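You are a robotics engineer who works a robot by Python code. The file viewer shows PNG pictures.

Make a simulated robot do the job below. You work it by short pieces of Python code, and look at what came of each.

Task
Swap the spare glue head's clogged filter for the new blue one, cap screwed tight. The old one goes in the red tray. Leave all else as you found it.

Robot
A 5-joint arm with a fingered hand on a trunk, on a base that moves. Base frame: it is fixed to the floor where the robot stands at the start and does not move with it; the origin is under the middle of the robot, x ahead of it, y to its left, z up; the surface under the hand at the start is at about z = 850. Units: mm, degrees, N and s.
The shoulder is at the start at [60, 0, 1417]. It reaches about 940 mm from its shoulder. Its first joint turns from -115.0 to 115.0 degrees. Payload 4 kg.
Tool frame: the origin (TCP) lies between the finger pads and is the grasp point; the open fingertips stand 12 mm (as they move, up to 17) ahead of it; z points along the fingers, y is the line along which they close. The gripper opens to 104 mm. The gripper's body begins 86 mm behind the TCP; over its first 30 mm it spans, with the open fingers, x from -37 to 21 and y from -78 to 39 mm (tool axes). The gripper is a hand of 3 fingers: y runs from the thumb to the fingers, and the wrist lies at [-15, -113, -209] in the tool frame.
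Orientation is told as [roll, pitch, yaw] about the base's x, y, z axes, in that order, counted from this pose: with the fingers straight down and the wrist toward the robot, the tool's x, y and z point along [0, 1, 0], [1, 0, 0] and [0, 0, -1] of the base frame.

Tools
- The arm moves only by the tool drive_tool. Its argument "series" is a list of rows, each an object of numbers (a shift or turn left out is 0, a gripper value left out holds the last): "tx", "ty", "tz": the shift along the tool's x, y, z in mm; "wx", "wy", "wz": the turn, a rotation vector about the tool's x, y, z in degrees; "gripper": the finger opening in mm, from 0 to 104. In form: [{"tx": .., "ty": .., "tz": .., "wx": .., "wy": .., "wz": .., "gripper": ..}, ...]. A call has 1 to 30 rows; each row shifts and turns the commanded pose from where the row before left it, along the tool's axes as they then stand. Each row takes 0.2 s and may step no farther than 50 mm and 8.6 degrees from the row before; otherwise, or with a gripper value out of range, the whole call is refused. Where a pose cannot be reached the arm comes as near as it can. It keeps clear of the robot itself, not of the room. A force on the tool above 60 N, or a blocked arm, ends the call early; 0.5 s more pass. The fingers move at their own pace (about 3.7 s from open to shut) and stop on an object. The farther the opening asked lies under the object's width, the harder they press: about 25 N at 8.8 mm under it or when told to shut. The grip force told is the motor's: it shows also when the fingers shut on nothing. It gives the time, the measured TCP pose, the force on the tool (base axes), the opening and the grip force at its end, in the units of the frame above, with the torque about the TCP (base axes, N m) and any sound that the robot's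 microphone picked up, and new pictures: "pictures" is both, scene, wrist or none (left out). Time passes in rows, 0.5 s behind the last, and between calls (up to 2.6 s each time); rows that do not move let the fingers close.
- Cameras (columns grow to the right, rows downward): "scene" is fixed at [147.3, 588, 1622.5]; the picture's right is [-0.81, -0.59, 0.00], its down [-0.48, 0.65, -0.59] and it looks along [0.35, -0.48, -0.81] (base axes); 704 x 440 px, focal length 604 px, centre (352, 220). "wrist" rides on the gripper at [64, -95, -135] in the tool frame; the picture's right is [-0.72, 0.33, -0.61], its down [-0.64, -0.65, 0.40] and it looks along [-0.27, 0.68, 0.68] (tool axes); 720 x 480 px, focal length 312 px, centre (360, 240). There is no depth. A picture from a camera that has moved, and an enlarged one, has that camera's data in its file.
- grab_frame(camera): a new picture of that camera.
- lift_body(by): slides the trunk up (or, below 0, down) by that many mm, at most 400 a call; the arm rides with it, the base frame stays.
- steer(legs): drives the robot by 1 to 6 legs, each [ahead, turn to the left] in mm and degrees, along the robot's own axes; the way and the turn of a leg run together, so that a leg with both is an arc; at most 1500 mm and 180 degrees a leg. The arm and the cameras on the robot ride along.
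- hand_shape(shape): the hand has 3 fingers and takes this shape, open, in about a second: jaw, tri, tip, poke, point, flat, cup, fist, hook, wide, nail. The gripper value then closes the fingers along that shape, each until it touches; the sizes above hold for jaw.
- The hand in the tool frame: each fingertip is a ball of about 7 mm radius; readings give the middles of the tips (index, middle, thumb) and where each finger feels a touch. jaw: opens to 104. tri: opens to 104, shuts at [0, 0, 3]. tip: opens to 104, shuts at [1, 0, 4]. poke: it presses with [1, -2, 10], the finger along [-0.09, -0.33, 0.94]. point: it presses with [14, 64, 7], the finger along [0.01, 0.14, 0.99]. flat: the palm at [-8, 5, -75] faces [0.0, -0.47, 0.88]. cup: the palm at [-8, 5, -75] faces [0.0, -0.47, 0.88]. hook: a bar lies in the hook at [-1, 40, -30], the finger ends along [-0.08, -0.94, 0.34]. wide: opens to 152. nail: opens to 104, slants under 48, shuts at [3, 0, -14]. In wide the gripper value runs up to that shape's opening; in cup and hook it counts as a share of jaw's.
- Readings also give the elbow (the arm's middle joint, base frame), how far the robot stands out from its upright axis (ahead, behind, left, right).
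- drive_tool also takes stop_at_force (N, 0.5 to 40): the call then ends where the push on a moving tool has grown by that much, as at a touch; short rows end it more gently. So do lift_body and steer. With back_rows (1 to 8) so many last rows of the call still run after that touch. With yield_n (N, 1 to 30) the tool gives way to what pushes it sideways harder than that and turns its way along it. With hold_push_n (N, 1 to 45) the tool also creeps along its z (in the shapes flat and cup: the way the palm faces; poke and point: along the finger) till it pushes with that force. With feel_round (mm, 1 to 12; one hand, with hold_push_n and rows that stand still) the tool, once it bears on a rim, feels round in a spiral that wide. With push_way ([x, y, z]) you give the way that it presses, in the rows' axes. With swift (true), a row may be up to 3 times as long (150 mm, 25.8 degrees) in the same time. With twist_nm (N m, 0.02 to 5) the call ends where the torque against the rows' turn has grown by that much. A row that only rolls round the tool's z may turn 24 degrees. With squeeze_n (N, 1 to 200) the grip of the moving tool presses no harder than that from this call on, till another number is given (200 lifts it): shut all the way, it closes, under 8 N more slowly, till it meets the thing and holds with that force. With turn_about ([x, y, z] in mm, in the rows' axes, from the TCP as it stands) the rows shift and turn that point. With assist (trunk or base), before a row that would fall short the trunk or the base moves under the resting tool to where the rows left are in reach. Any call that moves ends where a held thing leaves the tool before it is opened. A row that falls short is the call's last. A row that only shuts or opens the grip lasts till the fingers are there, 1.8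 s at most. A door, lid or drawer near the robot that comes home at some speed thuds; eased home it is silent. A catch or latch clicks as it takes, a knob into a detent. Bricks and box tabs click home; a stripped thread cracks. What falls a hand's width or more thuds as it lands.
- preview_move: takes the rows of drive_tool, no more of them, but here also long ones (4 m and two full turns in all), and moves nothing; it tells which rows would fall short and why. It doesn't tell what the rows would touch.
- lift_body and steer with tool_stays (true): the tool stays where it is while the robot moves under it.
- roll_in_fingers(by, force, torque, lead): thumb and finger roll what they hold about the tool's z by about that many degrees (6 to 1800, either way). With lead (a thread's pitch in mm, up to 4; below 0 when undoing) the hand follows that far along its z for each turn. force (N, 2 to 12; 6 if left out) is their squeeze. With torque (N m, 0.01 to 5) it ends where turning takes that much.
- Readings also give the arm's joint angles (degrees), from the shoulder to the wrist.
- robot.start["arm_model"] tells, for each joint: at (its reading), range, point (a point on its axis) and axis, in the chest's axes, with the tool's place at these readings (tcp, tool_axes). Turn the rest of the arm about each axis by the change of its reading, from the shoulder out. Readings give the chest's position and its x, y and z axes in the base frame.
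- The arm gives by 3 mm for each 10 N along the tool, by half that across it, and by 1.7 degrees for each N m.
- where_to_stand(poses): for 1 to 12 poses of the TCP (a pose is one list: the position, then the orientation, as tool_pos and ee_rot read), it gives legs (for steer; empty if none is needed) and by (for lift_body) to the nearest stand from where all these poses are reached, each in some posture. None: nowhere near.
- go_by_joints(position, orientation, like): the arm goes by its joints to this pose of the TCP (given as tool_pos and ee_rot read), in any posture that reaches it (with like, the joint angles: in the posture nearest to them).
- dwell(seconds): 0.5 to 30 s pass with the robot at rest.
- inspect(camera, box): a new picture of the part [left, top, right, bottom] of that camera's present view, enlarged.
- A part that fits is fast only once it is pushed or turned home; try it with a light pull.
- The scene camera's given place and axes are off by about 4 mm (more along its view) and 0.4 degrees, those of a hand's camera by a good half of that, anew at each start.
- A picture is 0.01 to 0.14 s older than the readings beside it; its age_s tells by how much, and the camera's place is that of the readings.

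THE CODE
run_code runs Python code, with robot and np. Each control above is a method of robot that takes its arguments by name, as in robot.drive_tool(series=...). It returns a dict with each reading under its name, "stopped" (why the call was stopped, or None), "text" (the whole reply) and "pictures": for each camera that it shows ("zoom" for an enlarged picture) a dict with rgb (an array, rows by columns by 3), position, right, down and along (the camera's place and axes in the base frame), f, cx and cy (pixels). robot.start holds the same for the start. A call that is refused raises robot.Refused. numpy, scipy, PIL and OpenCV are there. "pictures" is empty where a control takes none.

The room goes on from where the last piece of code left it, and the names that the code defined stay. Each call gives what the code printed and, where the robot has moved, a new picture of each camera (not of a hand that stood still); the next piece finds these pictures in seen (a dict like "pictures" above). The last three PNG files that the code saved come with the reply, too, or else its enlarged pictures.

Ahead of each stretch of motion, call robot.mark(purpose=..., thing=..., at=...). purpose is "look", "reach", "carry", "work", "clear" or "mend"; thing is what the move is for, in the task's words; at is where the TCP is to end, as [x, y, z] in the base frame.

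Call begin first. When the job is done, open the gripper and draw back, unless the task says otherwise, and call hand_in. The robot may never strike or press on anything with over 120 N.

Request:
begin()

```text
The code runs in /workdir/runs/start0.
clock: 0.0
tool_pos: [279.0, 184.4, 955.6]
ee_rot: [3.3, -28.1, 33.7]
contact_force: [0.3, 0.0, 0.4]
wrist_torque: [0.01, 0.0, 0.01]
width: 103.9
grip_force: 0.0
shape: jaw
fingertips: [[5.5, 58.2, 2.6], [-10.8, 59.1, 4.4], [-0.1, -59.2, 2.6]]
joint angles: [-36.6, 96.4, 0.0, 133.6, 0.0, -115.2, 3.2]
elbow: [329.7, 199.4, 1342.5]
trunk travel left (down, up): [-930.0, 60.0]
robot x, y, heading: [-0.3, 0.5, 0.0]
stands out: [412.0, 286.0, 326.0, 326.0]
chest position: [-1.2, 0.7, 1418.2]
chest axes: [[1.0, 0.0, 0.0], [0.0, 1.0, -0.0002], [0.0, 0.0002, 1.0]]
at 0 s; pictures: scene, wrist
```

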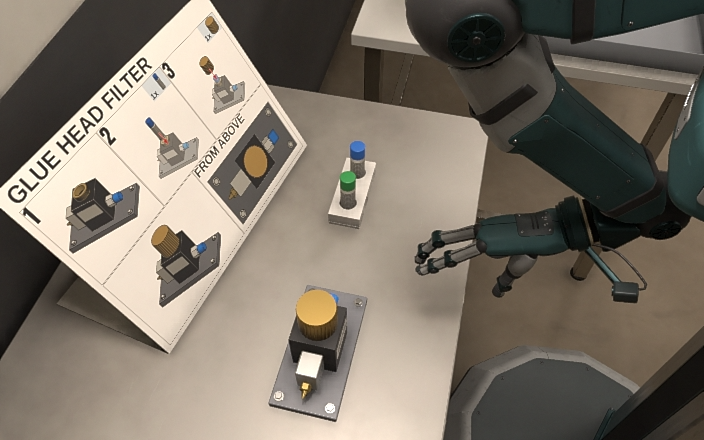

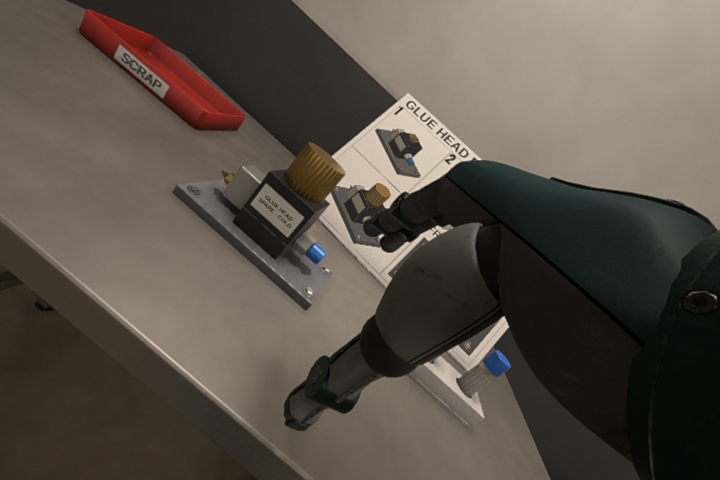

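```python
import json
from PIL import Image
s=robot.start
print({k:v for k,v in s.items() if k not in('pictures','text')})
for c,p in s['pictures'].items():
    print(c,{k:v for k,v in p.items() if k!='rgb'})
r=robot.inspect(camera='scene',box=[0,0,320,360])
Image.fromarray(r['pictures']['zoom']['rgb']).save('a.png')
print(r['pictures']['zoom']['rgb'].shape,{k:v for k,v in r['pictures']['zoom'].items() if k!='rgb'})
r=robot.inspect(camera='scene',box=[250,270,390,430])
Image.fromarray(r['pictures']['zoom']['rgb']).save('b.png')
r=robot.inspect(camera='scene',box=[300,130,410,240])
Image.fromarray(r['pictures']['zoom']['rgb']).save('c.png')
```

```text
{'stopped': None, 'clock': 0.0, 'tool_pos': [279.0, 184.4, 955.6], 'ee_rot': [3.3, -28.1, 33.7], 'contact_force': [0.3, 0.0, 0.4], 'wrist_torque': [0.01, 0.0, 0.01], 'width': 103.9, 'grip_force': 0.0, 'shape': 'jaw', 'fingertips': [[5.5, 58.2, 2.6], [-10.8, 59.1, 4.4], [-0.1, -59.2, 2.6]], 'joint angles': [-36.6, 96.4, 0.0, 133.6, 0.0, -115.2, 3.2], 'elbow': [329.7, 199.4, 1342.5], 'trunk travel left (down, up)': [-930.0, 60.0], 'robot x, y, heading': [-0.3, 0.5, 0.0], 'stands out': [412.0, 286.0, 326.0, 326.0], 'chest position': [-1.2, 0.7, 1418.2], 'chest axes': [[1.0, 0.0, 0.0], [0.0, 1.0, -0.0002], [0.0, 0.0002, 1.0]], 'arm_model': {'at': [-36.62, 96.36, 0.0, 133.59, 0.0, -115.17, 3.21], 'range': [[-112.0, 112.0], [-18.0, 155.0], [0.0, 0.0], [2.0, 147.0], [0.0, 0.0], [-115.0, 115.0], [-172.0, 172.0]], 'point': [[60.0, -0.2, -99.9], [60.0, -0.2, 0.1], [141.2, 60.1, -11.2], [327.3, 198.5, -74.6], [276.9, 161.1, -176.3], [128.8, 50.9, -331.4], [179.8, 88.9, -360.8]], 'axis': [[0.0, 0.0002, -1.0], [-0.5965, 0.8026, 0.0001], [0.0, 0.0, 0.0], [-0.5965, 0.8026, 0.0001], [0.0, 0.0, 0.0], [-0.5965, 0.8026, 0.0001], [0.7286, 0.5416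, -0.4192]], 'slides': [False, False, False, False, False, False, False], 'tcp': [278.5, 183.5, -461.3], 'tool_axes': [[-0.5768, 0.8153, 0.0509], [0.7335, 0.4895, 0.4717], [0.3596, 0.3094, -0.8803]]}}
scene {'position': array([ 147.3,  588. , 1622.5]), 'right': array([-0.805 , -0.5933,  0.    ]), 'down': array([-0.4777,  0.6481, -0.5931]), 'along': array([ 0.3519, -0.4774, -0.8051]), 'f': 604.4, 'cx': 352.0, 'cy': 220.0, 'age_s': 0.124}
wrist {'position': array([ 123.8,  147.9, 1033.5]), 'right': array([ 0.4333, -0.6164,  0.6575]), 'down': array([ 0.0366, -0.717 , -0.6962]), 'along': array([ 0.9005,  0.3257, -0.2881]), 'f': 311.8, 'cx': 360.0, 'cy': 240.0, 'age_s': 0.111}
(440, 704, 3) {'position': array([ 147.3,  588. , 1622.5]), 'right': array([-0.805 , -0.5933,  0.    ]), 'down': array([-0.4777,  0.6481, -0.5931]), 'along': array([ 0.3519, -0.4774, -0.8051]), 'f': 738.8, 'cx': 430.2, 'cy': 268.9, 'age_s': 0.124}
at 0 s; pictures: a.png, b.png, c.png
```

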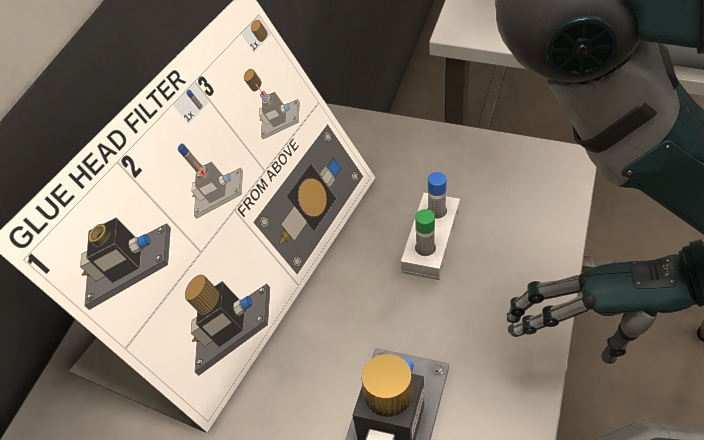

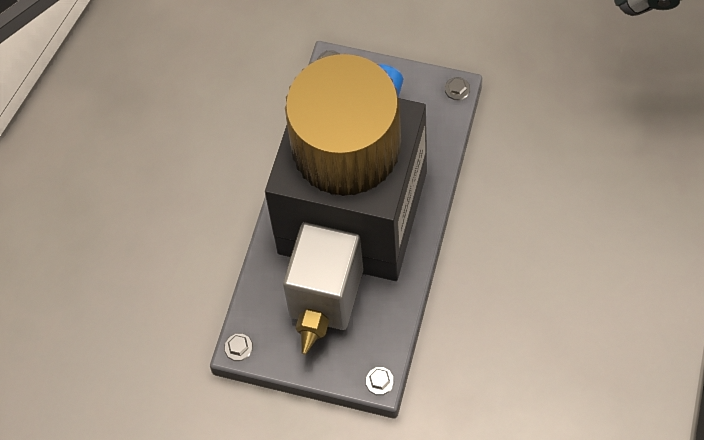

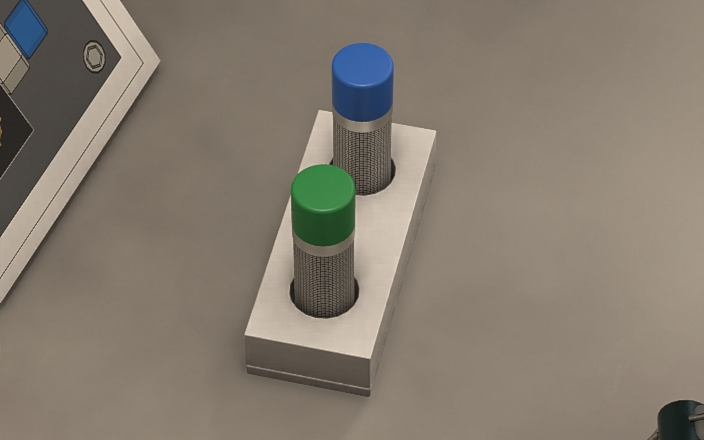

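```python
def Z(cam,box,name):
    r=robot.inspect(camera=cam,box=box)
    p=r['pictures']['zoom']
    Image.fromarray(p['rgb']).save(name)
    return p
z1=Z('scene',[120,10,260,190],'a.png')
z2=Z('scene',[50,160,240,310],'b.png')
z3=Z('wrist',[160,120,400,320],'c.png')
```

```text
at 0 s; pictures: a.png, b.png, c.png
```

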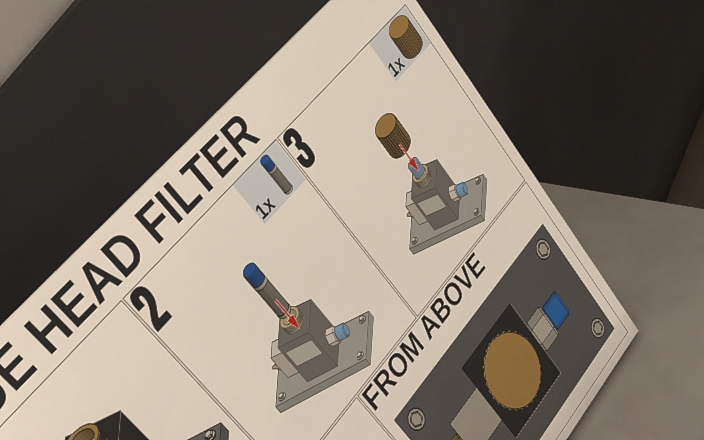

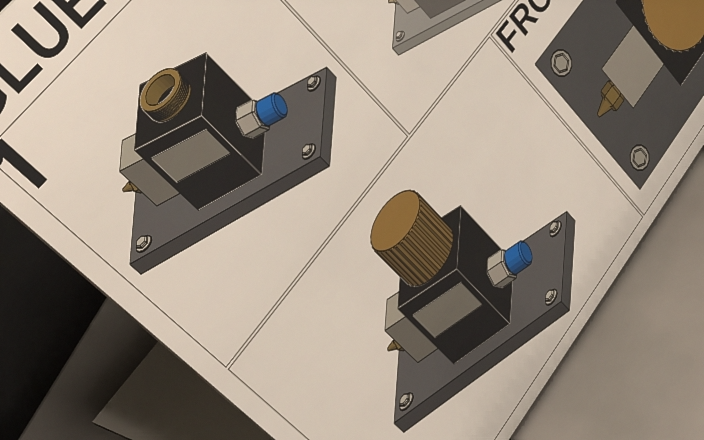

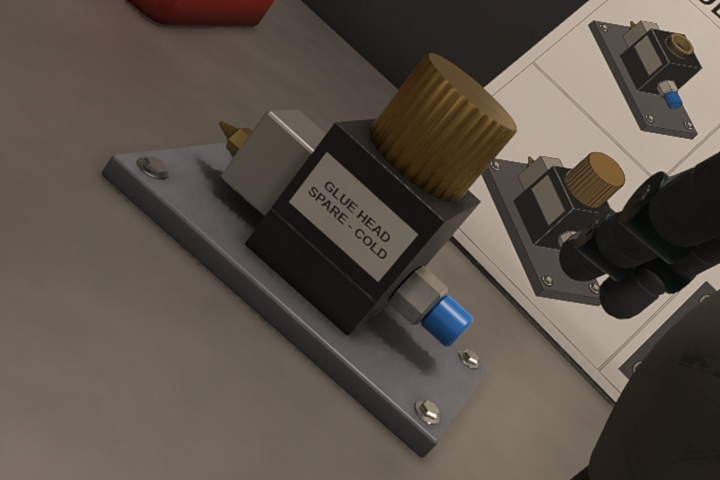

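```python
zs=Z('scene',[250,270,390,430],'a.png')
zw=z3
def ray(p,u,v):
    d=np.array(p['along'])+np.array(p['right'])*(u-p['cx'])/p['f']+np.array(p['down'])*(v-p['cy'])/p['f']
    return np.array(p['position'],float),d/np.linalg.norm(d)
def onz(p,u,v,z):
    o,d=ray(p,u,v); return o+d*(z-o[2])/d[2]
def tri(*obs):
    A=np.zeros((3,3));b=np.zeros(3);R=[]
    for p,u,v in obs:
        o,d=ray(p,u,v);M=np.eye(3)-np.outer(d,d);A+=M;b+=M@o;R.append((o,M))
    x=np.linalg.solve(A,b)
    return x.round(1),[round(float(np.linalg.norm(M@(x-o))),1) for o,M in R]
def proj(p,X):
    X=np.asarray(X,float)-np.array(p['position'])
    z=X@np.array(p['along'])
    return np.stack([p['cx']+p['f']*(X@np.array(p['right']))/z,p['cy']+p['f']*(X@np.array(p['down']))/z],-1)
print('bolt near left',tri((zs,380,379),(zw,152,164)))
print('bolt near right',tri((zs,457,88),(zw,428,409)))
print('plate near left',tri((zs,398,410),(zw,112,156)))
print('plate near right',tri((zs,481,75),(zw,436,442)))
print('block top near left',tri((zs,394,219),(zw,335,123)))
print('block top near right',tri((zs,426,104),(zw,446,219)))
print('cap top',tri((zs,342,103),(zw,474,92)))
S0=robot.start['pictures']['scene'];W0=robot.start['pictures']['wrist']
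print('blue top',tri((S0,358,146),(W0,502,358)))
zw2=Z('wrist',[400,320,540,440],'b.png')
zw3=Z('wrist',[60,0,270,150],'c.png')
```

```text
bolt near left (array([327.9, 391.8, 868.4]), [3.8, 3.8])
bolt near right (array([386.5, 249. , 870.4]), [3.4, 3.4])
plate near left (array([314.1, 397.1, 864.7]), [4.4, 4.4])
plate near right (array([381.6, 234.5, 867.5]), [3.1, 3.1])
block top near left (array([350.5, 348. , 934.9]), [3.5, 3.5])
block top near right (array([372.4, 293.9, 936.8]), [3.5, 3.5])
cap top (array([389. , 332.5, 976.9]), [3.3, 3.3])
blue top (array([520.1,  67. , 943.8]), [0.3, 0.3])
at 0 s; pictures: a.png, b.png, c.png
```

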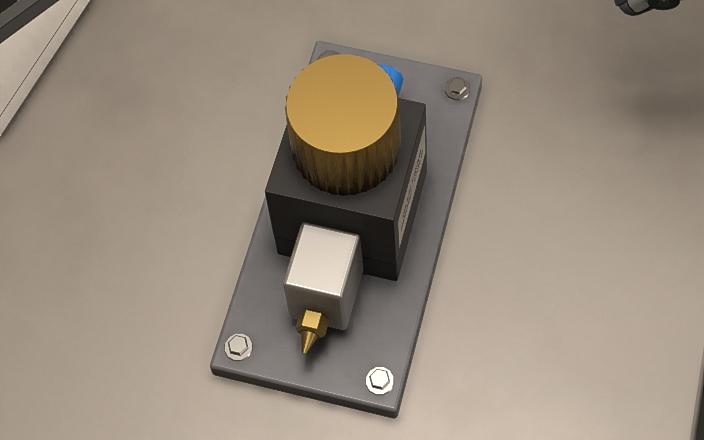

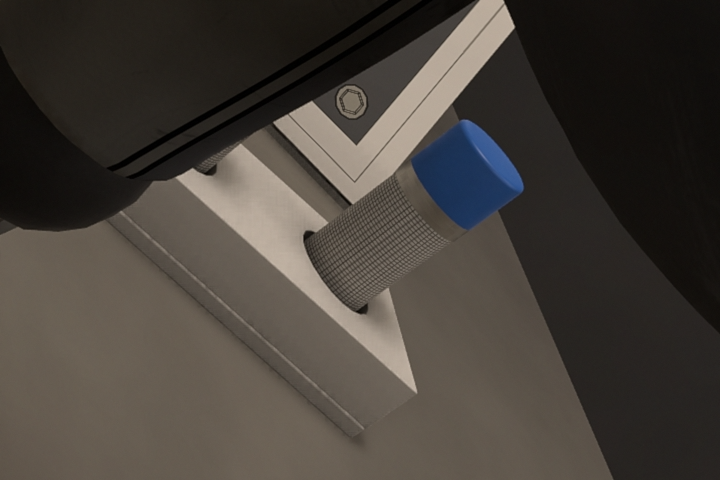

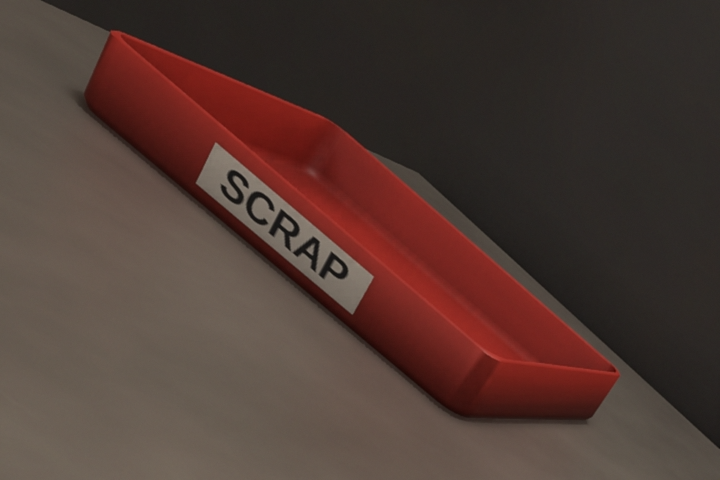

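```python
from scipy.spatial.transform import Rotation as Rot
import cv2
for uv in [(88,105),(462,418),(590,420)]: print('tray',onz(zw3,*uv,850).round())
for uv in [(115,32),(497,358),(619,373),(328,118)]: print('tray rim',onz(zw3,*uv,880).round())
print('plate bottom',tri((zs,397,418),(zw,102,174)),tri((zs,480,86),(zw,423,457)))
for uv in [(487,119),(446,438),(320,84),(0,360)]: print('table',onz(S0,*uv,850).round())
for uv in [(168,352),(305,150),(57,303)]: print('card',onz(S0,*uv,850).round())
print('cap dia',np.linalg.norm(onz(zs,286,103,975)-onz(zs,398,103,975)))
R0=np.array([[0,1,0],[1,0,0],[0,0,-1]],float).T
def RofE(e): return Rot.from_euler('xyz',e,degrees=True).as_matrix()@R0
def EofR(R): return Rot.from_matrix(R@R0.T).as_euler('xyz',degrees=True)
Rt=RofE(s['ee_rot']);print(Rt.T)
tips=np.array(s['tool_pos'])+np.array(s['fingertips'])@Rt.T
zh=Z('scene',[400,210,560,310],'a.png')
def draw(p,pts,name,rad=None):
    im=p['rgb'].copy()
    for X in pts:
        u,v=proj(p,X)
        rr=3 if rad is None else rad*p['f']/((np.array(X)-p['position'])@p['along'])
        cv2.circle(im,(int(round(u*16)),int(round(v*16))),int(rr*16),(0,255,0),1,cv2.LINE_AA,4)
    Image.fromarray(im).save(name)
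draw(zh,tips,'a.png',7)
zhw=Z('wrist',[250,180,480,440],'b.png')
draw(zhw,tips,'b.png',7)
print(proj(zh,tips),proj(zhw,tips))
```

```text
tray [339. 746. 850.]
tray [437. 574. 850.]
tray [555. 641. 850.]
tray rim [343. 763. 880.]
tray rim [444. 586. 880.]
tray rim [565. 654. 880.]
tray rim [464. 837. 880.]
plate bottom (array([314.7, 397.6, 854.7]), [4.8, 4.8]) (array([381.9, 234.8, 857.4]), [3.8, 3.8])
table [ 423. -198.  850.]
table [189. 333. 850.]
table [725. -93. 850.]
table [729. 603. 850.]
card [554. 460. 850.]
card [640.  57. 850.]
card [739. 502. 850.]
cap dia 48.97168778710303
[[-0.57648145  0.8155309   0.05077877]
 [ 0.73388908  0.48944318  0.47101188]
 [ 0.35927142  0.3087956  -0.88066414]]
[[ 74.01134487 250.59358529]
 [ 65.22745836 206.16750543]
 [402.68666768 346.72253763]] [[369.48405544  92.85907886]
 [397.45226505 121.03150605]
 [234.71575727 423.24733361]]
at 0 s; pictures: a.png, b.png
```

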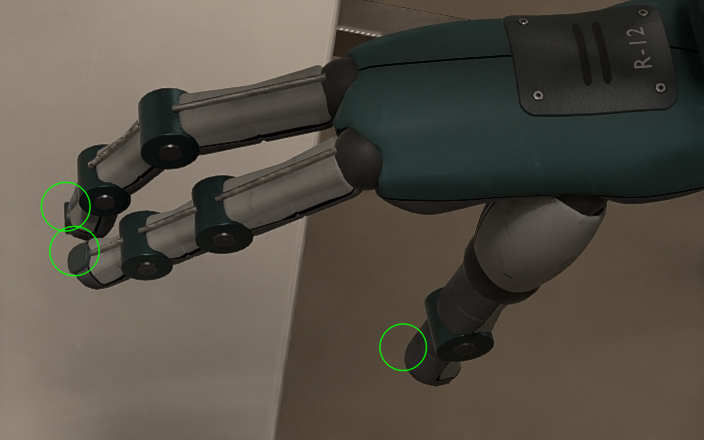

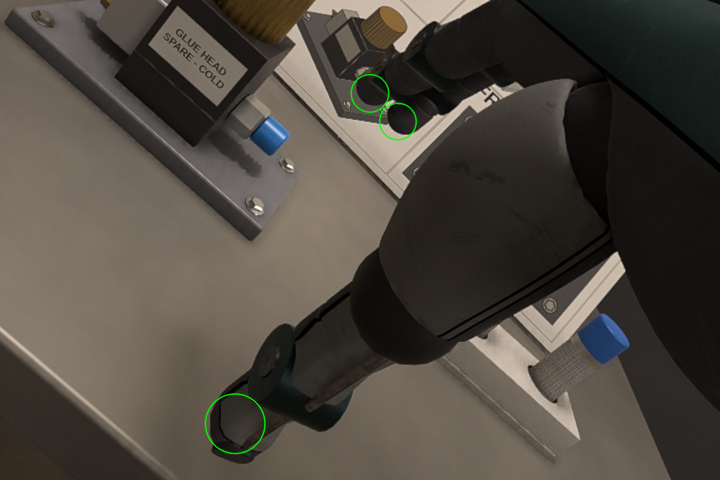

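```python
from scipy.optimize import least_squares
AM=s['arm_model']
def fk(q,chest=None):
    R=np.eye(3);t=np.zeros(3)
    for i in range(7):
        a=np.array(AM['axis'][i],float)
        if np.linalg.norm(a)<.5: continue
        a/=np.linalg.norm(a);p=np.array(AM['point'][i],float)
        Ri=Rot.from_rotvec(a*np.radians(q[i]-AM['at'][i])).as_matrix()
        t=t+R@(p-Ri@p);R=R@Ri
    P=R@np.array(AM['tcp'])+t;RR=R@np.array(AM['tool_axes']).T
    if chest is not None:
        C=np.array(chest['chest axes']).T;P=C@P+np.array(chest['chest position']);RR=C@RR
    return P,RR
TA=np.array(AM['tool_axes'])
ax7=TA@np.array(AM['axis'][6]); w6=TA@(np.array(AM['point'][5])-np.array(AM['tcp'])); w7=TA@(np.array(AM['point'][6])-np.array(AM['tcp']))
print(ax7,w6,w7, fk(s['joint angles'],s)[0])
last=s
def shoulder(): return np.array(last['chest position'])+np.array(last['chest axes']).T@np.array([60,-0.2,0])
def yaw_at(p):
    d=np.array(p[:2],float)-shoulder()[:2]
    return np.degrees(np.arctan2(d[1],d[0])-np.arcsin(-w6[0]/np.linalg.norm(d)))
def pose_at(p,pitch=0): return np.array(p,float),RofE([0,pitch,yaw_at(p)])
def cur(): return np.array(last['tool_pos'],float),RofE(last['ee_rot'])
def rows_for(poses,grips=None,start=None):
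    p,R=start if start is not None else cur();rows=[]
    for i,(p2,R2) in enumerate(poses):
        t=R.T@(p2-p);w=Rot.from_matrix(R.T@R2).as_rotvec(degrees=True)
        row=dict(tx=t[0],ty=t[1],tz=t[2],wx=w[0],wy=w[1],wz=w[2])
        row={k:round(float(v),3) for k,v in row.items()}
        if grips is not None and grips[i] is not None: row['gripper']=float(grips[i])
        rows.append(row);p,R=p2,R2
    return rows
def bez(P,t):
    P=[np.array(x,float) for x in P]
    while len(P)>1: P=[a*(1-t)+b*t for a,b in zip(P[:-1],P[1:])]
    return P[0]
def ease(n): 
    t=np.arange(1,n+1)/n; return t*t*(3-2*t)
def show(r):
    global last
    last=r
    print({k:v for k,v in r.items() if k not in('pictures','text','stands out','chest axes','elbow','trunk travel left (down, up)')})
    return r
p0=cur()[0]
ts=ease(14)
poses=[pose_at(bez([p0,p0+[15,20,70],[360,290,1030],[386,328,1015]],t),-28.1*(1-t)) for t in ts]
rows=rows_for(poses)
print(robot.preview_move(series=rows)['text'])
```

```text
[-2.7280000e-05  6.0180466e-01  7.9859736e-01] [ -15.14991 -113.43882 -209.20953] [ -15.08177  -71.2973  -153.23191] [277.10847505 183.83414382 956.77455611]
every row is in reach
fingertips at the last pose, as now bent (base frame): [[424.0, 371.0, 1012.0], [436.0, 360.0, 1011.0], [343.0, 287.0, 1013.0]]
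at 0 s; pictures: scene, wrist
```

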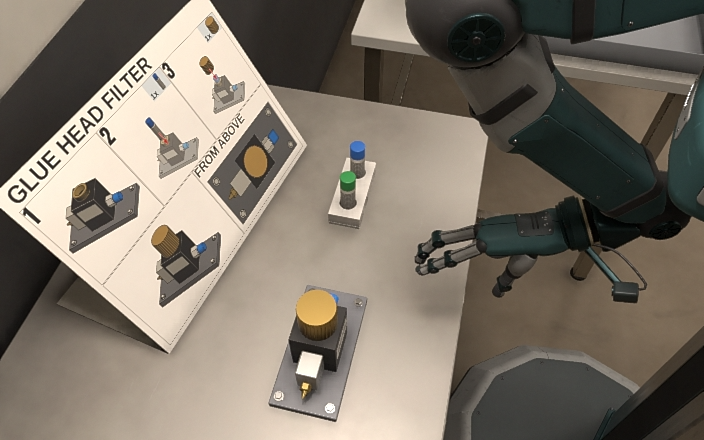

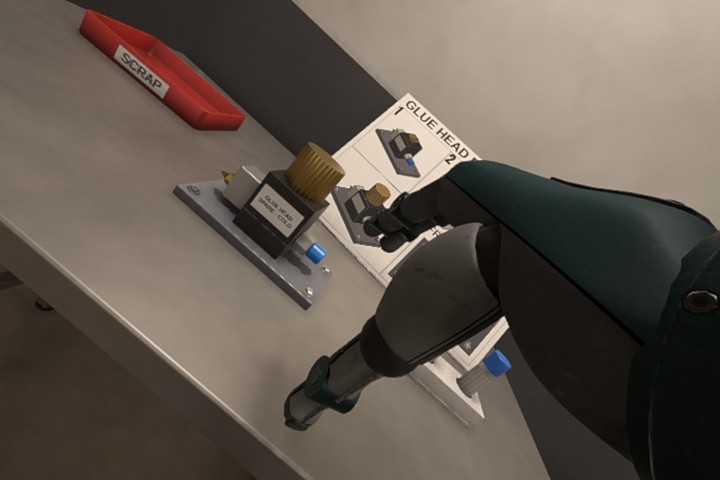

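```python
def mosaic(cam,k=4):
    W,H=(720,480) if cam=='wrist' else (704,440)
    im=np.zeros((H*k,W*k,3),np.uint8);first=None
    for j in range(k):
        for i in range(k):
            p=robot.inspect(camera=cam,box=[i*W//k,j*H//k,(i+1)*W//k,(j+1)*H//k])['pictures']['zoom']
            if first is None: first=dict(p)
            im[j*H:(j+1)*H,i*W:(i+1)*W]=p['rgb']
    first['rgb']=im;first['tool']=cur();first['tips']=last['fingertips']
    return first
def crop(p,box,name=None,scale=1):
    l,t,r,b=[int(x) for x in box];q=dict(p);im=p['rgb'][t:b,l:r]
    if scale!=1: im=cv2.resize(im,None,fx=scale,fy=scale,interpolation=cv2.INTER_CUBIC if scale>1 else cv2.INTER_AREA)
    q['rgb']=np.ascontiguousarray(im);q['f']=p['f']*scale;q['cx']=(p['cx']-l)*scale;q['cy']=(p['cy']-t)*scale
    if name: Image.fromarray(q['rgb']).save(name)
    return q
MW0=mosaic('wrist');MS0=mosaic('scene')
print(MW0['f'],MW0['cx'],MS0['f'],MS0['cx'])
robot.mark(purpose='reach',thing='cap of the spare glue head',at=[386,328,958])
show(robot.hand_shape(shape='tip'))
p0=cur()[0]
poses=[pose_at(bez([p0,p0+[15,20,70],[360,290,1030],[386,328,1010]],t),-28.1*(1-t)) for t in ts]
rows=rows_for(poses,[104-26*t for t in ts])
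r=show(robot.drive_tool(series=rows))
```

```text
1247.3 1440.0 2417.8 1408.0
{'stopped': None, 'clock': 0.9, 'tool_pos': [279.0, 184.4, 955.6], 'ee_rot': [3.3, -28.1, 33.7], 'contact_force': [0.7, -0.1, 0.2], 'wrist_torque': [0.02, 0.0, 0.02], 'width': 98.2, 'grip_force': 0.0, 'shape': 'tip', 'fingertips': [[1.2, 58.0, 4.0], [-9.4, -2.8, -42.2], [-0.1, -59.2, 2.6]], 'joint angles': [-36.6, 96.4, 0.0, 133.6, 0.0, -115.2, 3.2], 'robot x, y, heading': [-0.3, 0.5, 0.0], 'chest position': [-1.2, 0.7, 1418.2]}
{'stopped': None, 'clock': 4.1, 'tool_pos': [386.2, 327.9, 1008.7], 'ee_rot': [0.1, -0.3, 43.1], 'contact_force': [-0.3, -0.7, -0.1], 'wrist_torque': [-0.04, 0.0, 0.04], 'width': 76.9, 'grip_force': 0.0, 'shape': 'tip', 'fingertips': [[-0.4, 45.9, 4.6], [-9.7, -4.4, -47.3], [0.2, -46.4, 3.2]], 'joint angles': [-43.3, 56.7, 0.0, 122.3, 0.0, -36.1, 0.3], "joints allow a turn about the tool's z of": [0.0, 0.0], 'robot x, y, heading': [-0.3, 0.5, 0.0], 'chest position': [-1.2, 0.8, 1418.2]}
at 4 s; pictures: scene, wrist, 044_zoom.png, 045_zoom.png, 046_zoom.png
```

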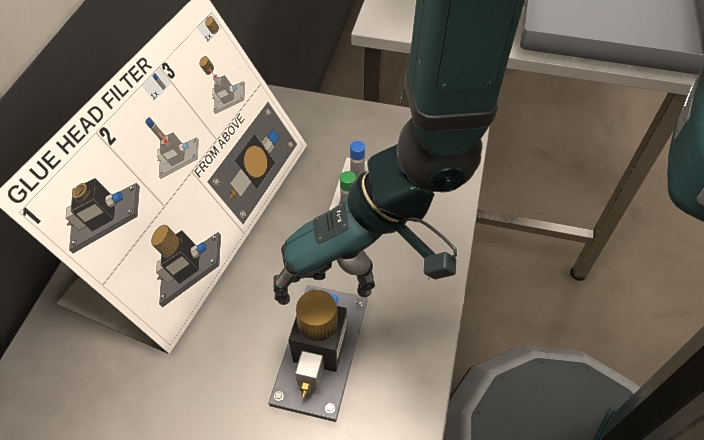

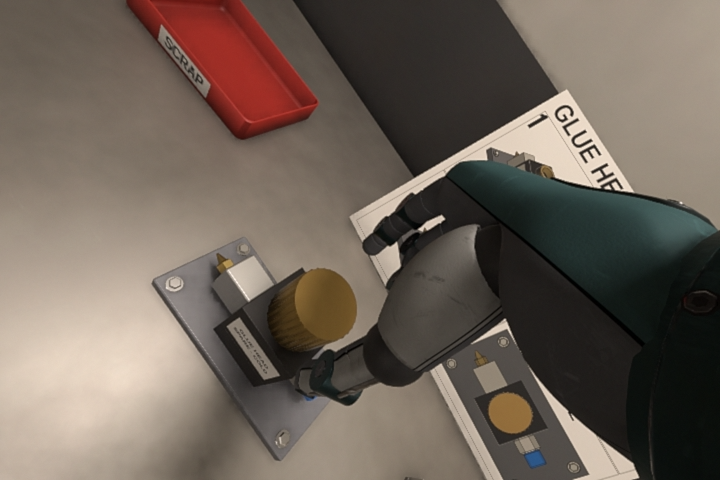

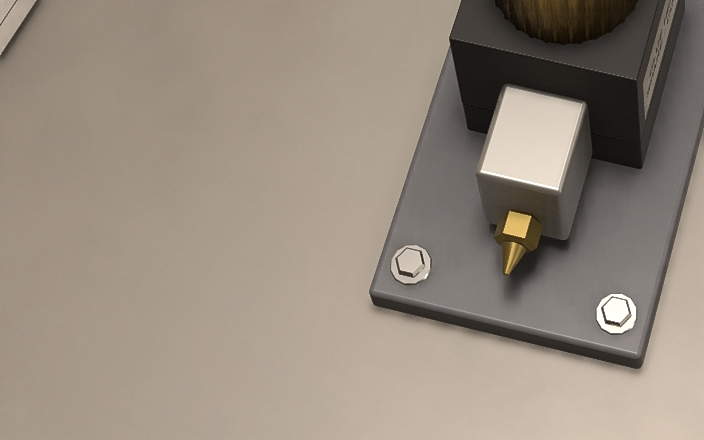

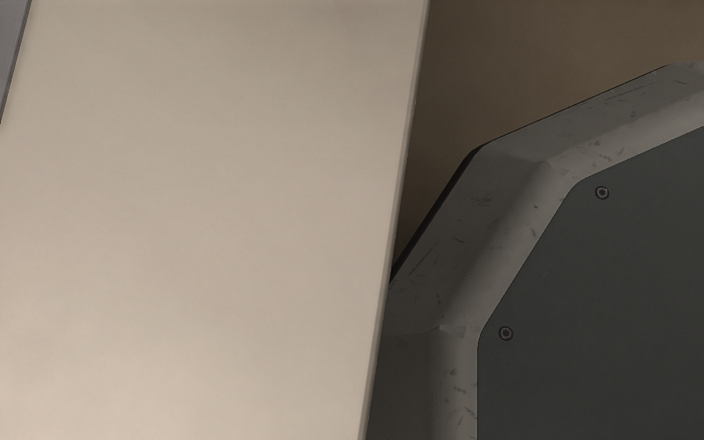

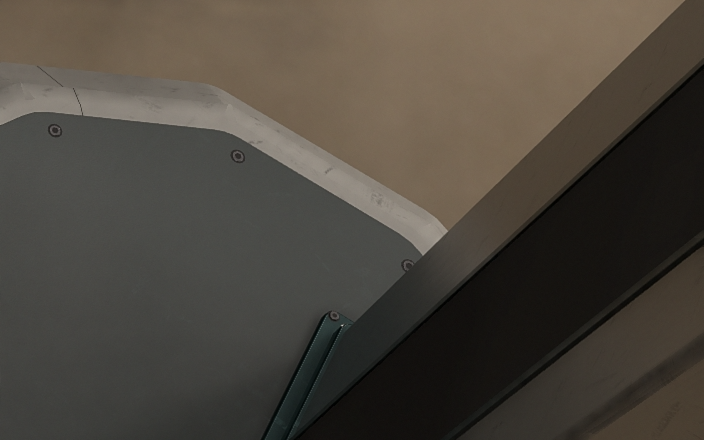

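```python
MW1=mosaic('wrist');MS1=mosaic('scene')
cW0=crop(MW0,[640,340,1940,1300],'a.png')
cW1=crop(MW1,[560,780,1760,1880],'b.png')
cS1=crop(MS1,[1000,1000,1600,1720],'c.png',1.5)
```

```text
at 4 s; pictures: a.png, b.png, c.png
```

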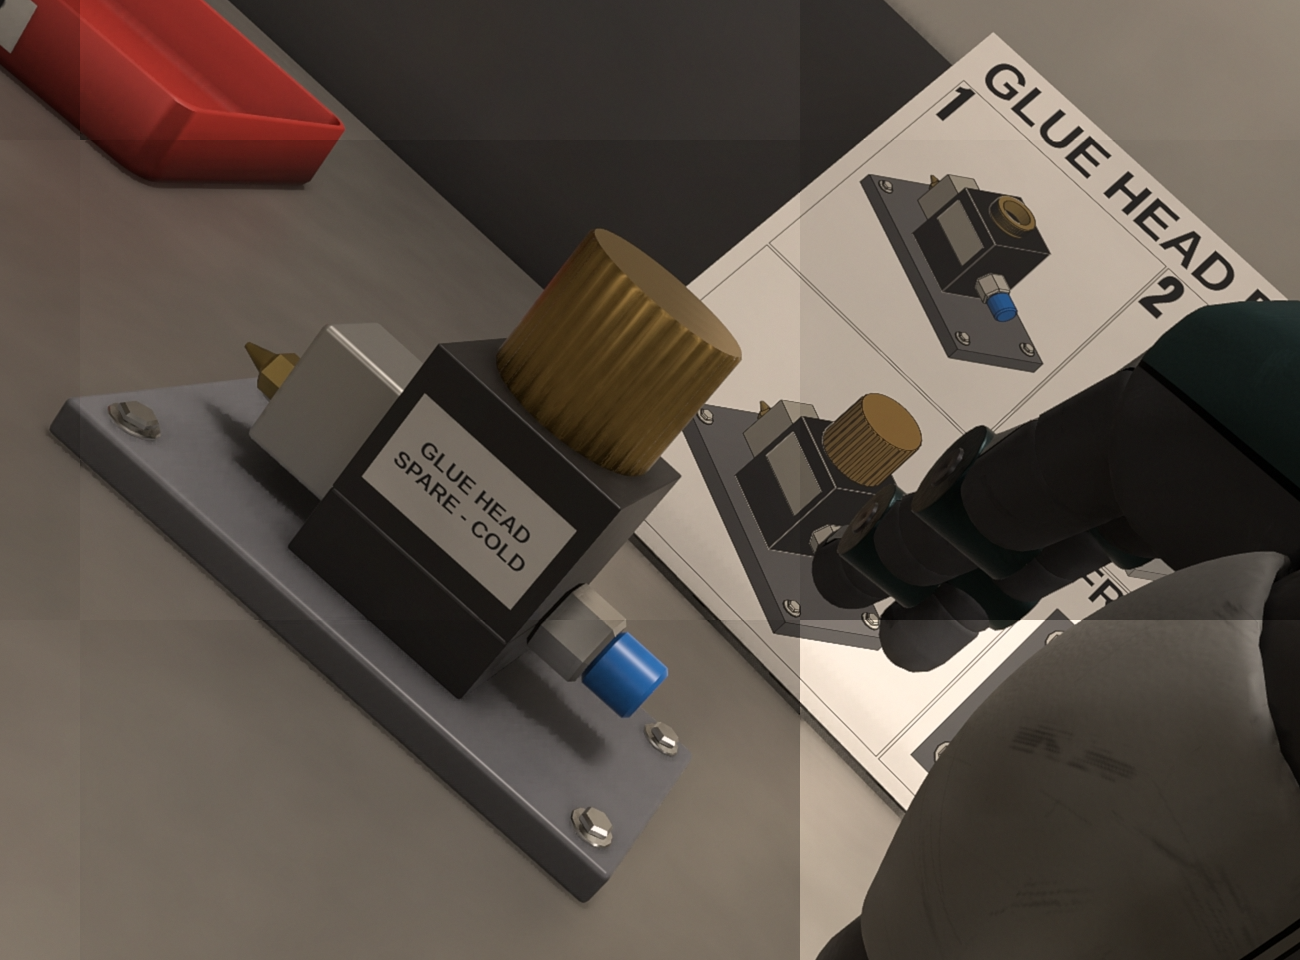

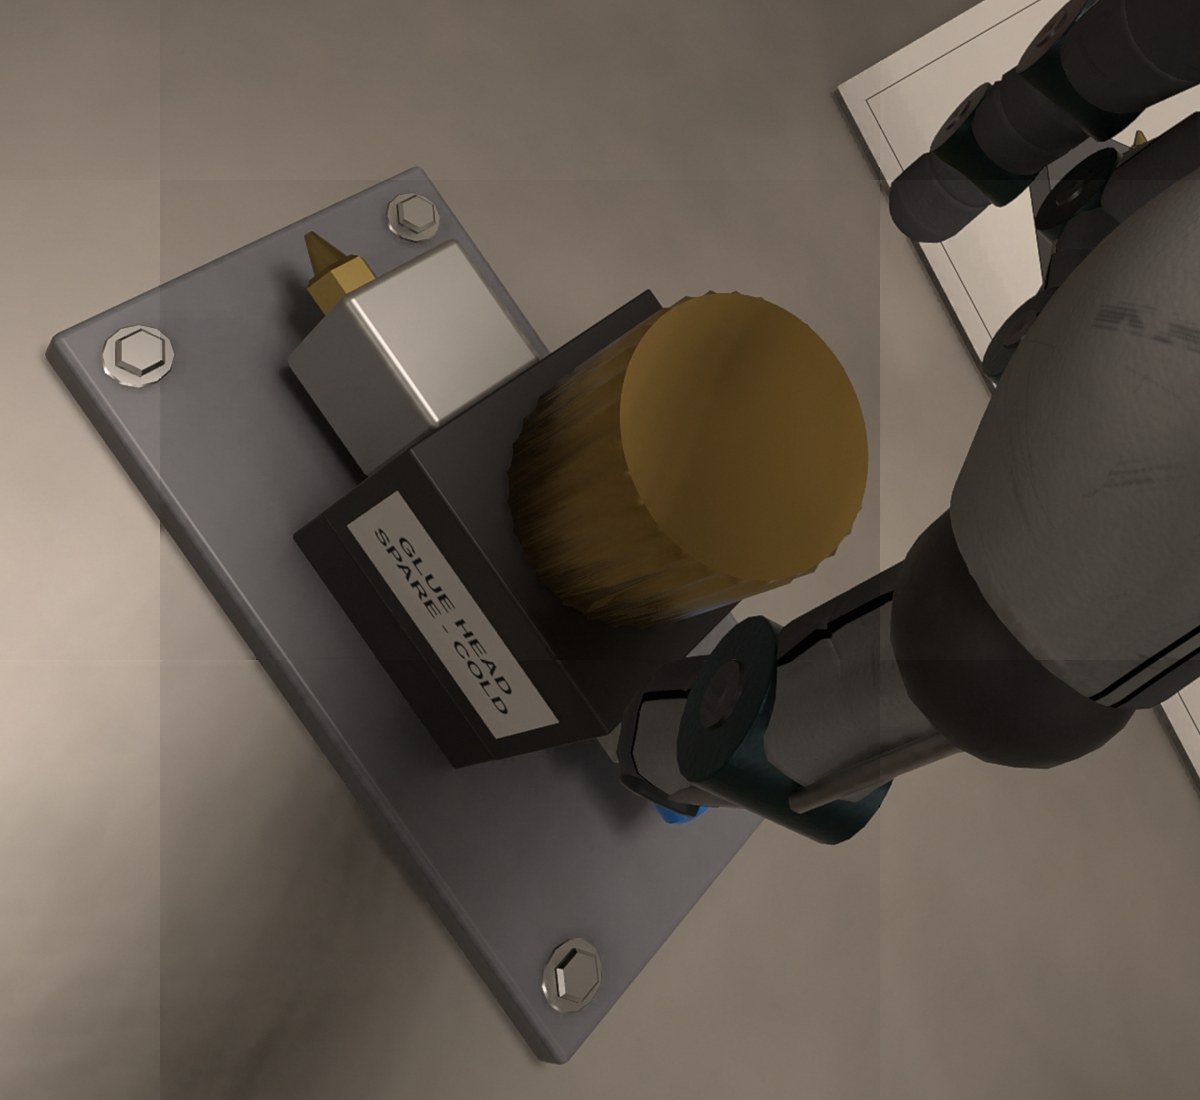

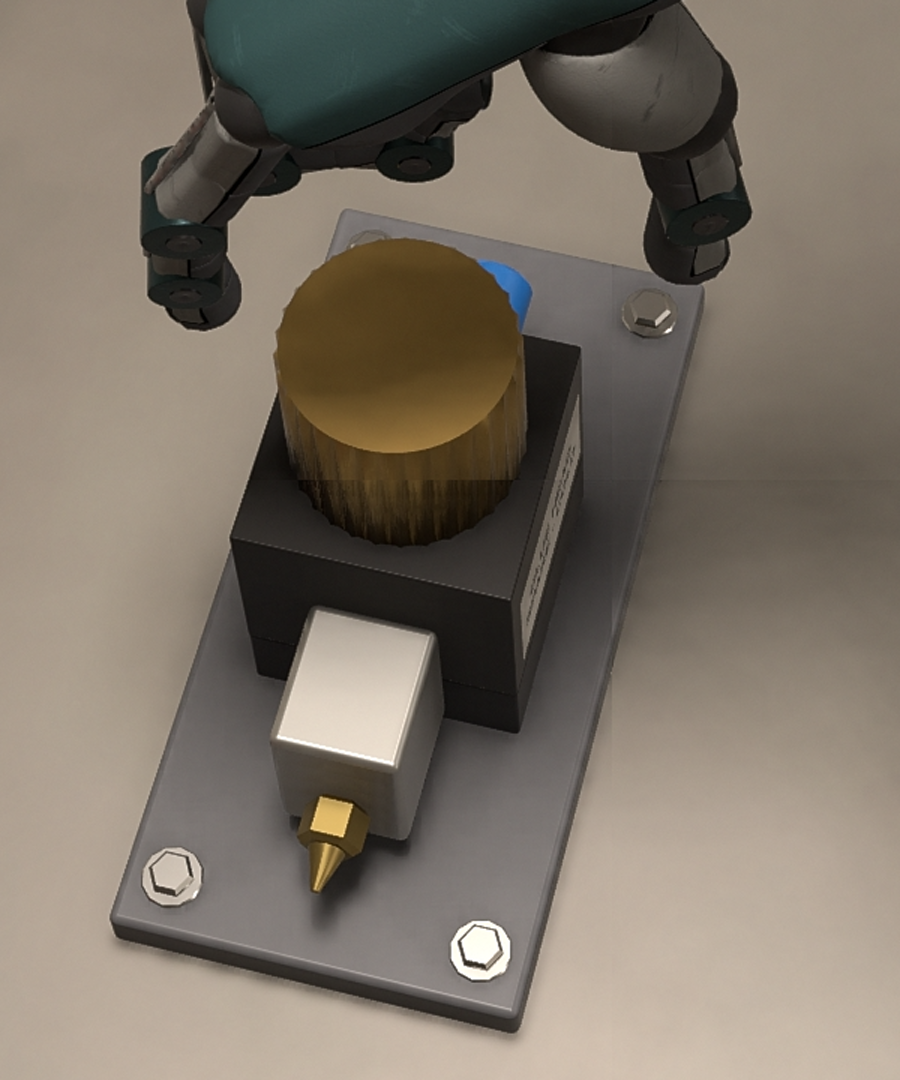

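```python
dW1=crop(MW1,[1360,320,2660,1920],'a.png',0.75)
dS1=crop(MS1,[0,0,1280,1440],'b.png',0.85)
eW1=crop(MW1,[460,0,1360,620],'c.png',1)
```

```text
at 4 s; pictures: a.png, b.png, c.png
```

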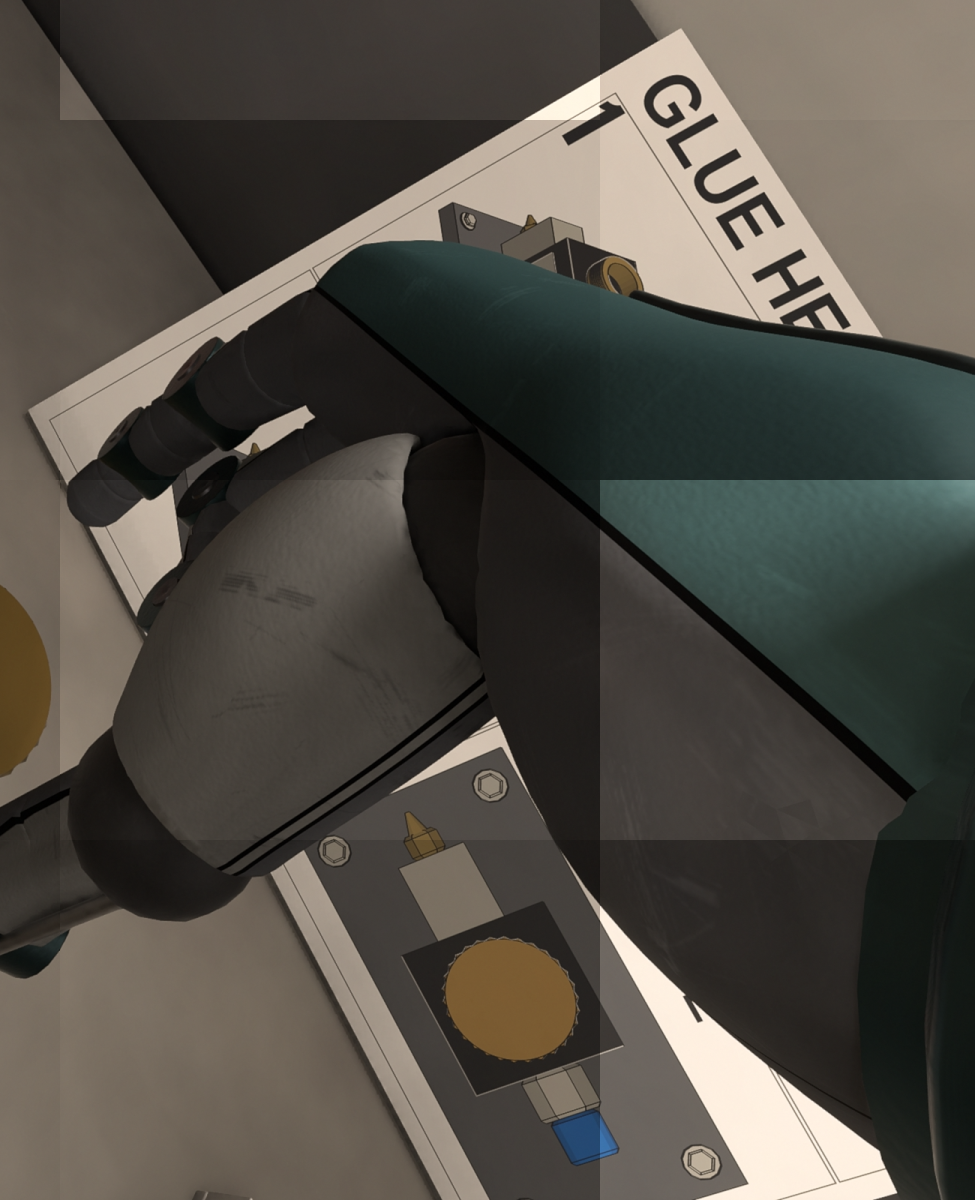

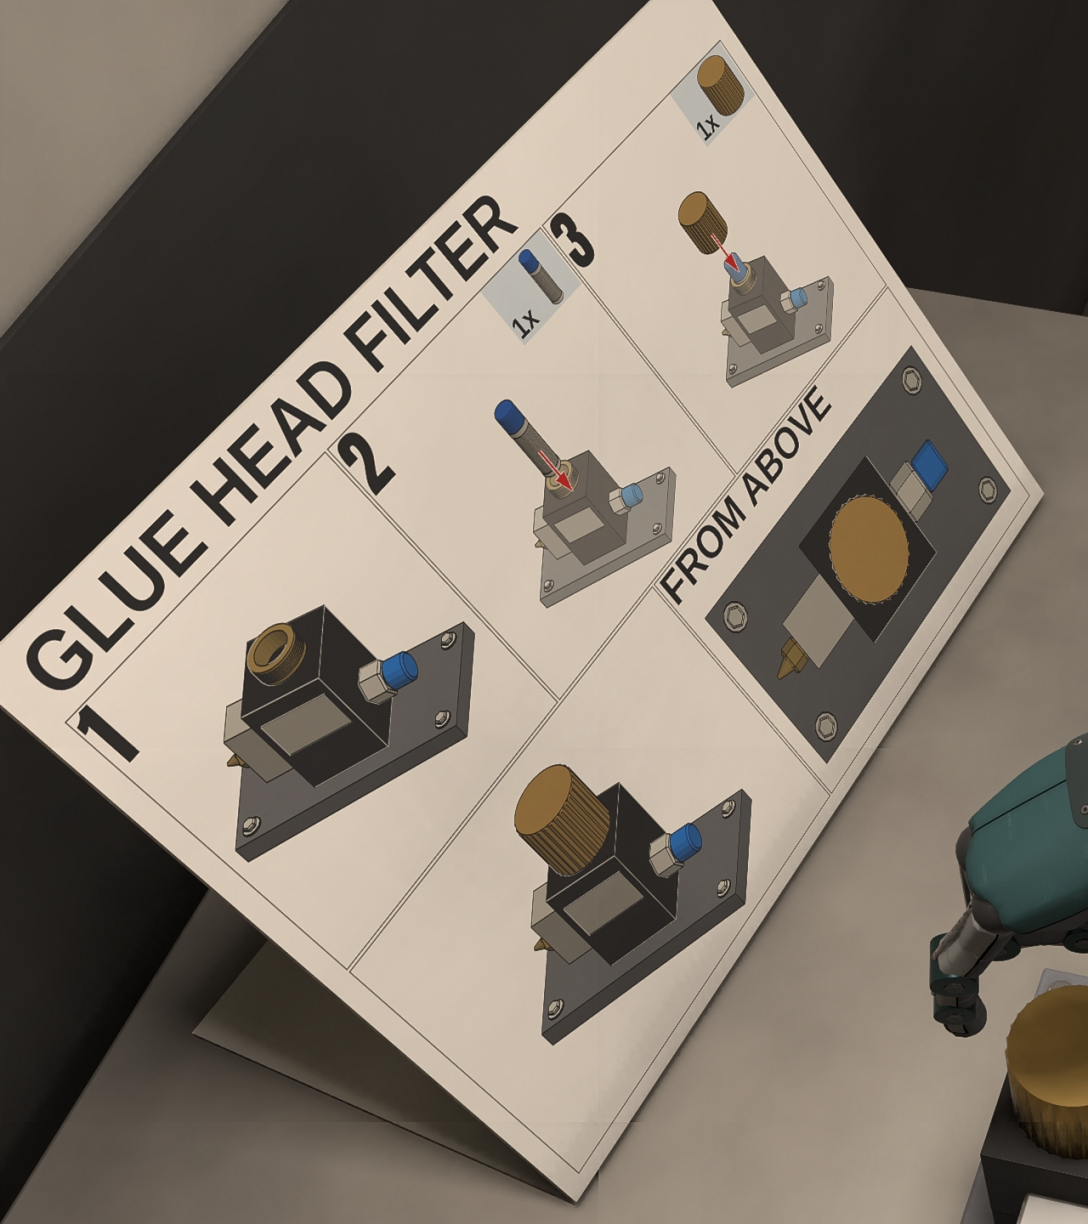

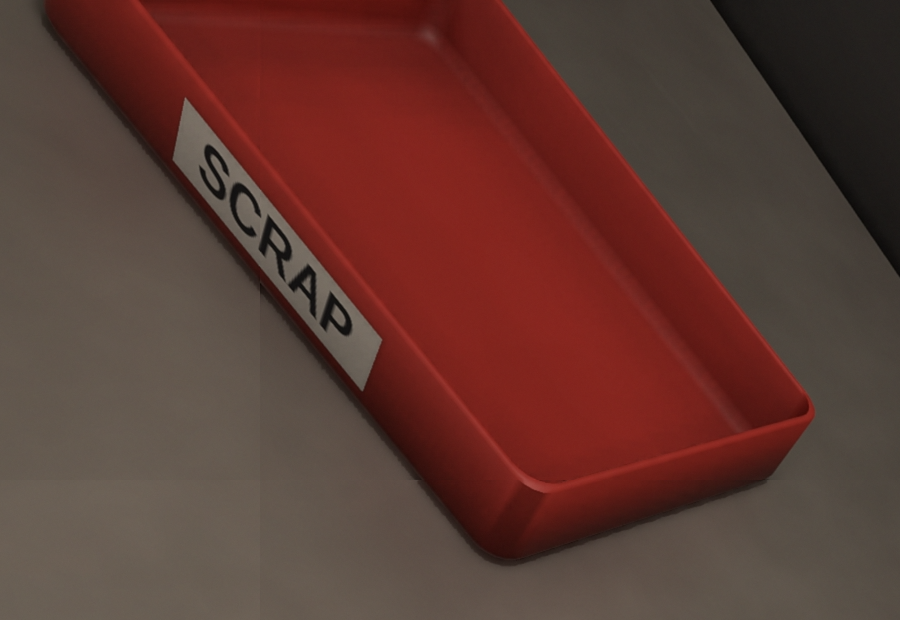

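```python
for p,v in [(MW0,'w0'),(cW0,'w0'),(zw3,'w0'),(zw2,'w0'),(zw,'w0'),(MW1,'w1'),(cW1,'w1'),(dW1,'w1'),(eW1,'w1'),(MS0,'s'),(MS1,'s'),(cS1,'s'),(dS1,'s'),(zh,'s')]: p['view']=v
OBS={
'bNL':[(cW0,137,412),(cW1,141,350),(cS1,481,944)],
'bNR':[(cW0,598,820),(cW1,579,972),(cS1,652,305)],
'bFL':[(cW1,418,212),(cS1,171,870)],
'noz':[(cW0,248,346),(cW1,310,235),(cS1,316,890)],
'tNL':[(cW0,441,345),(cW1,411,449),(cS1,513,600)],
'tNR':[(cW0,621,507),(cW1,606,734),(cS1,581,348)],
'tFL':[(cW1,649,290),(cS1,231,538)],
'uNL':[(cW0,288,546),(cW1,293,537),(cS1,518,733)],
'uNR':[(cW0,461,699),(cW1,455,768)],
'l1':[(cW0,427,394),(cW1,398,491),(cS1,521,615)],
'l2':[(cW0,576,530),(cW1,559,722),(cS1,578,394)],
'l3':[(cW0,511,609),(cW1,497,739)],
'l4':[(cW0,362,475),(cW1,347,524),(cS1,524,660)],
'c1':[(cW0,966,81),(dW1,616,93),(dS1,66,722)],
'c0':[(cW0,993,32),(dW1,682,29)],
'c2':[(dW1,49,420),(dS1,579,1173)],
'c3':[(cW0,767,245),(dW1,311,270),(dS1,347,969)],
'c4':[(cW0,876,755),(dS1,829,794)],
'c5':[(dW1,490,785),(dS1,735,616)],
'c6':[(dW1,334,851),(dS1,826,726)],
'c7':[(dW1,701,1161),(dS1,911,380)],
'c8':[(zw2,351,101),(dS1,988,490)],
'c9':[(zw2,358,147),(dS1,1011,490)],
's1':[(zw3,216,143),(eW1,186,97)],
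's2':[(zw3,374,277),(eW1,382,341)],
's3':[(zw3,355,314),(eW1,363,391)],
's4':[(zw3,196,183),(eW1,173,160)],
}
def tipsW(p): return p['tool'][0]+np.array(p['tips'])@p['tool'][1].T
T1=tipsW(MW1);T0=tipsW(MW0)
KNOWN=[(cS1,204,294,T1[0],5),(cS1,686,246,T1[2],6),(cW1,928,204,T1[0],5),(cW0,850,571,T0[0],5),(cW0,917,635,T0[1],5)]
def corr(p,d):
    q=dict(p);B=np.array([p['right'],p['down'],p['along']]).T
    q['position']=np.array(p['position'])+B@d[:3]
    B2=B@Rot.from_rotvec(d[3:6],degrees=True).as_matrix()
    q['right'],q['down'],q['along']=B2.T
    return q
def BA():
    global CAL,PTS
    names=list(OBS);views=sorted({o[0]['view'] for n in names for o in OBS[n]}-{'s'})
    nv=len(views)
    x0=np.concatenate([np.zeros(12+6*nv)]+[tri(*OBS[n])[0] for n in names])
    def dd(x,v): return x[:6] if v=='s' else x[6:12]+(x[12+6*views.index(v):18+6*views.index(v)] if v in views else 0)
    def res(x):
        r=[x[:6]/[4,4,6,.4,.4,.4],x[6:12]/[2.2,2.2,3,.25,.25,.25],x[12:12+6*nv]/np.tile([.4,.4,.4,.08,.08,.08],nv)]
        P=x[12+6*nv:].reshape(-1,3);cache={}
        def C(p):
            if id(p) not in cache: cache[id(p)]=corr(p,dd(x,p['view']))
            return cache[id(p)]
        for n,X in zip(names,P):
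            for p,u,v in OBS[n]: r.append((proj(C(p),X)-[u,v])/1.2)
        for p,u,v,X,sg in KNOWN: r.append((proj(C(p),X)-[u,v])/sg)
        return np.concatenate(r)
    so=least_squares(res,x0,loss='soft_l1',f_scale=2)
    x=so.x;CAL={'s':x[:6],'w':x[6:12],**{v:dd(x,v) for v in views}}
    PTS=dict(zip(names,x[12+6*nv:].reshape(-1,3)))
    print('rms',np.sqrt(np.mean(so.fun**2)),'max',np.abs(so.fun).max(),'known',so.fun[-2*len(KNOWN):].round(1))
    for k,v in CAL.items(): print(k,v.round(2))
BA()
def C(p,view=None):
    v=view or p.get('view');return corr(p,CAL.get(v,CAL['w']))
for k,v in PTS.items(): print(k,v.round(1))
print('block centre',(PTS['tNR']+PTS['tFL'])/2)
def fitcirc(obs,x0):
    def res(x): return [np.linalg.norm(onz(C(p),u,v,x[2])[:2]-x[:2])-x[3] for p,u,v in obs]
    so=least_squares(res,x0);print(so.x.round(1),np.round(so.fun,1));return so.x
capc=fitcirc([(cW1,620,415),(cW1,650,516),(cW1,700,566),(cW1,760,581),(cW1,868,455),(cW1,835,360),(cW1,720,293),(cW1,650,324),(cS1,400,239),(cS1,395,452),(cS1,277,350),(cS1,521,345),(cS1,320,430),(cS1,480,423)],[388,330,972,24])
```

```text
rms 0.8262805173544011 max 7.768210118903104 known [ 0.4 -0.  -1.   0.1  0.3  1.2  0.6 -0.3 -0.9 -0.9]
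s [-3.6  -1.61  2.07  0.18 -0.14 -0.09]
w [-1.68  1.48 -2.07 -0.19 -0.12 -0.16]
w0 [-1.83  1.43 -1.84 -0.18 -0.1  -0.18]
w1 [-1.58  1.58 -2.33 -0.22 -0.15 -0.17]
bNL [332.5 391.9 865. ]
bNR [393.6 247.9 866. ]
bFL [395.6 418.5 865.1]
noz [363.  407.8 883. ]
tNL [355.4 349.  931.7]
tNR [378.2 294.5 932.2]
tFL [410.4 372.5 931. ]
uNL [355.6 348.8 862.1]
uNR [378.7 294.  862.7]
l1 [356.6 344.7 919.4]
l2 [376.1 298.5 920. ]
l3 [376.1 298.1 892.2]
l4 [356.5 344.6 891.9]
c1 [ 689.6  482.  1089.4]
c0 [ 702.5  494.7 1116. ]
c2 [561.2 452.  860.1]
c3 [626.3 467.2 974.3]
c4 [606.  256.2 862. ]
c5 [655.7 245.  941.3]
c6 [621.9 236.8 880.6]
c7 [690.5  89.6 942.7]
c8 [656.5  81.7 881.9]
c9 [654.2  67.4 871.9]
s1 [353.9 681.3 875.8]
s2 [392.5 610.2 876.6]
s3 [392.4 609.4 857.8]
s4 [353.6 680.5 856.1]
block centre [394.28839941 333.46352258 931.63645179]
[394.4 333.4 973.9  24.2] [-0.   0.   0.2 -0.3 -0.  -0.5  0.2  0.5  0.2 -0.5  0.4  0.1 -0.  -0.3]
at 4 s; pictures: none, as the robot has not moved
```

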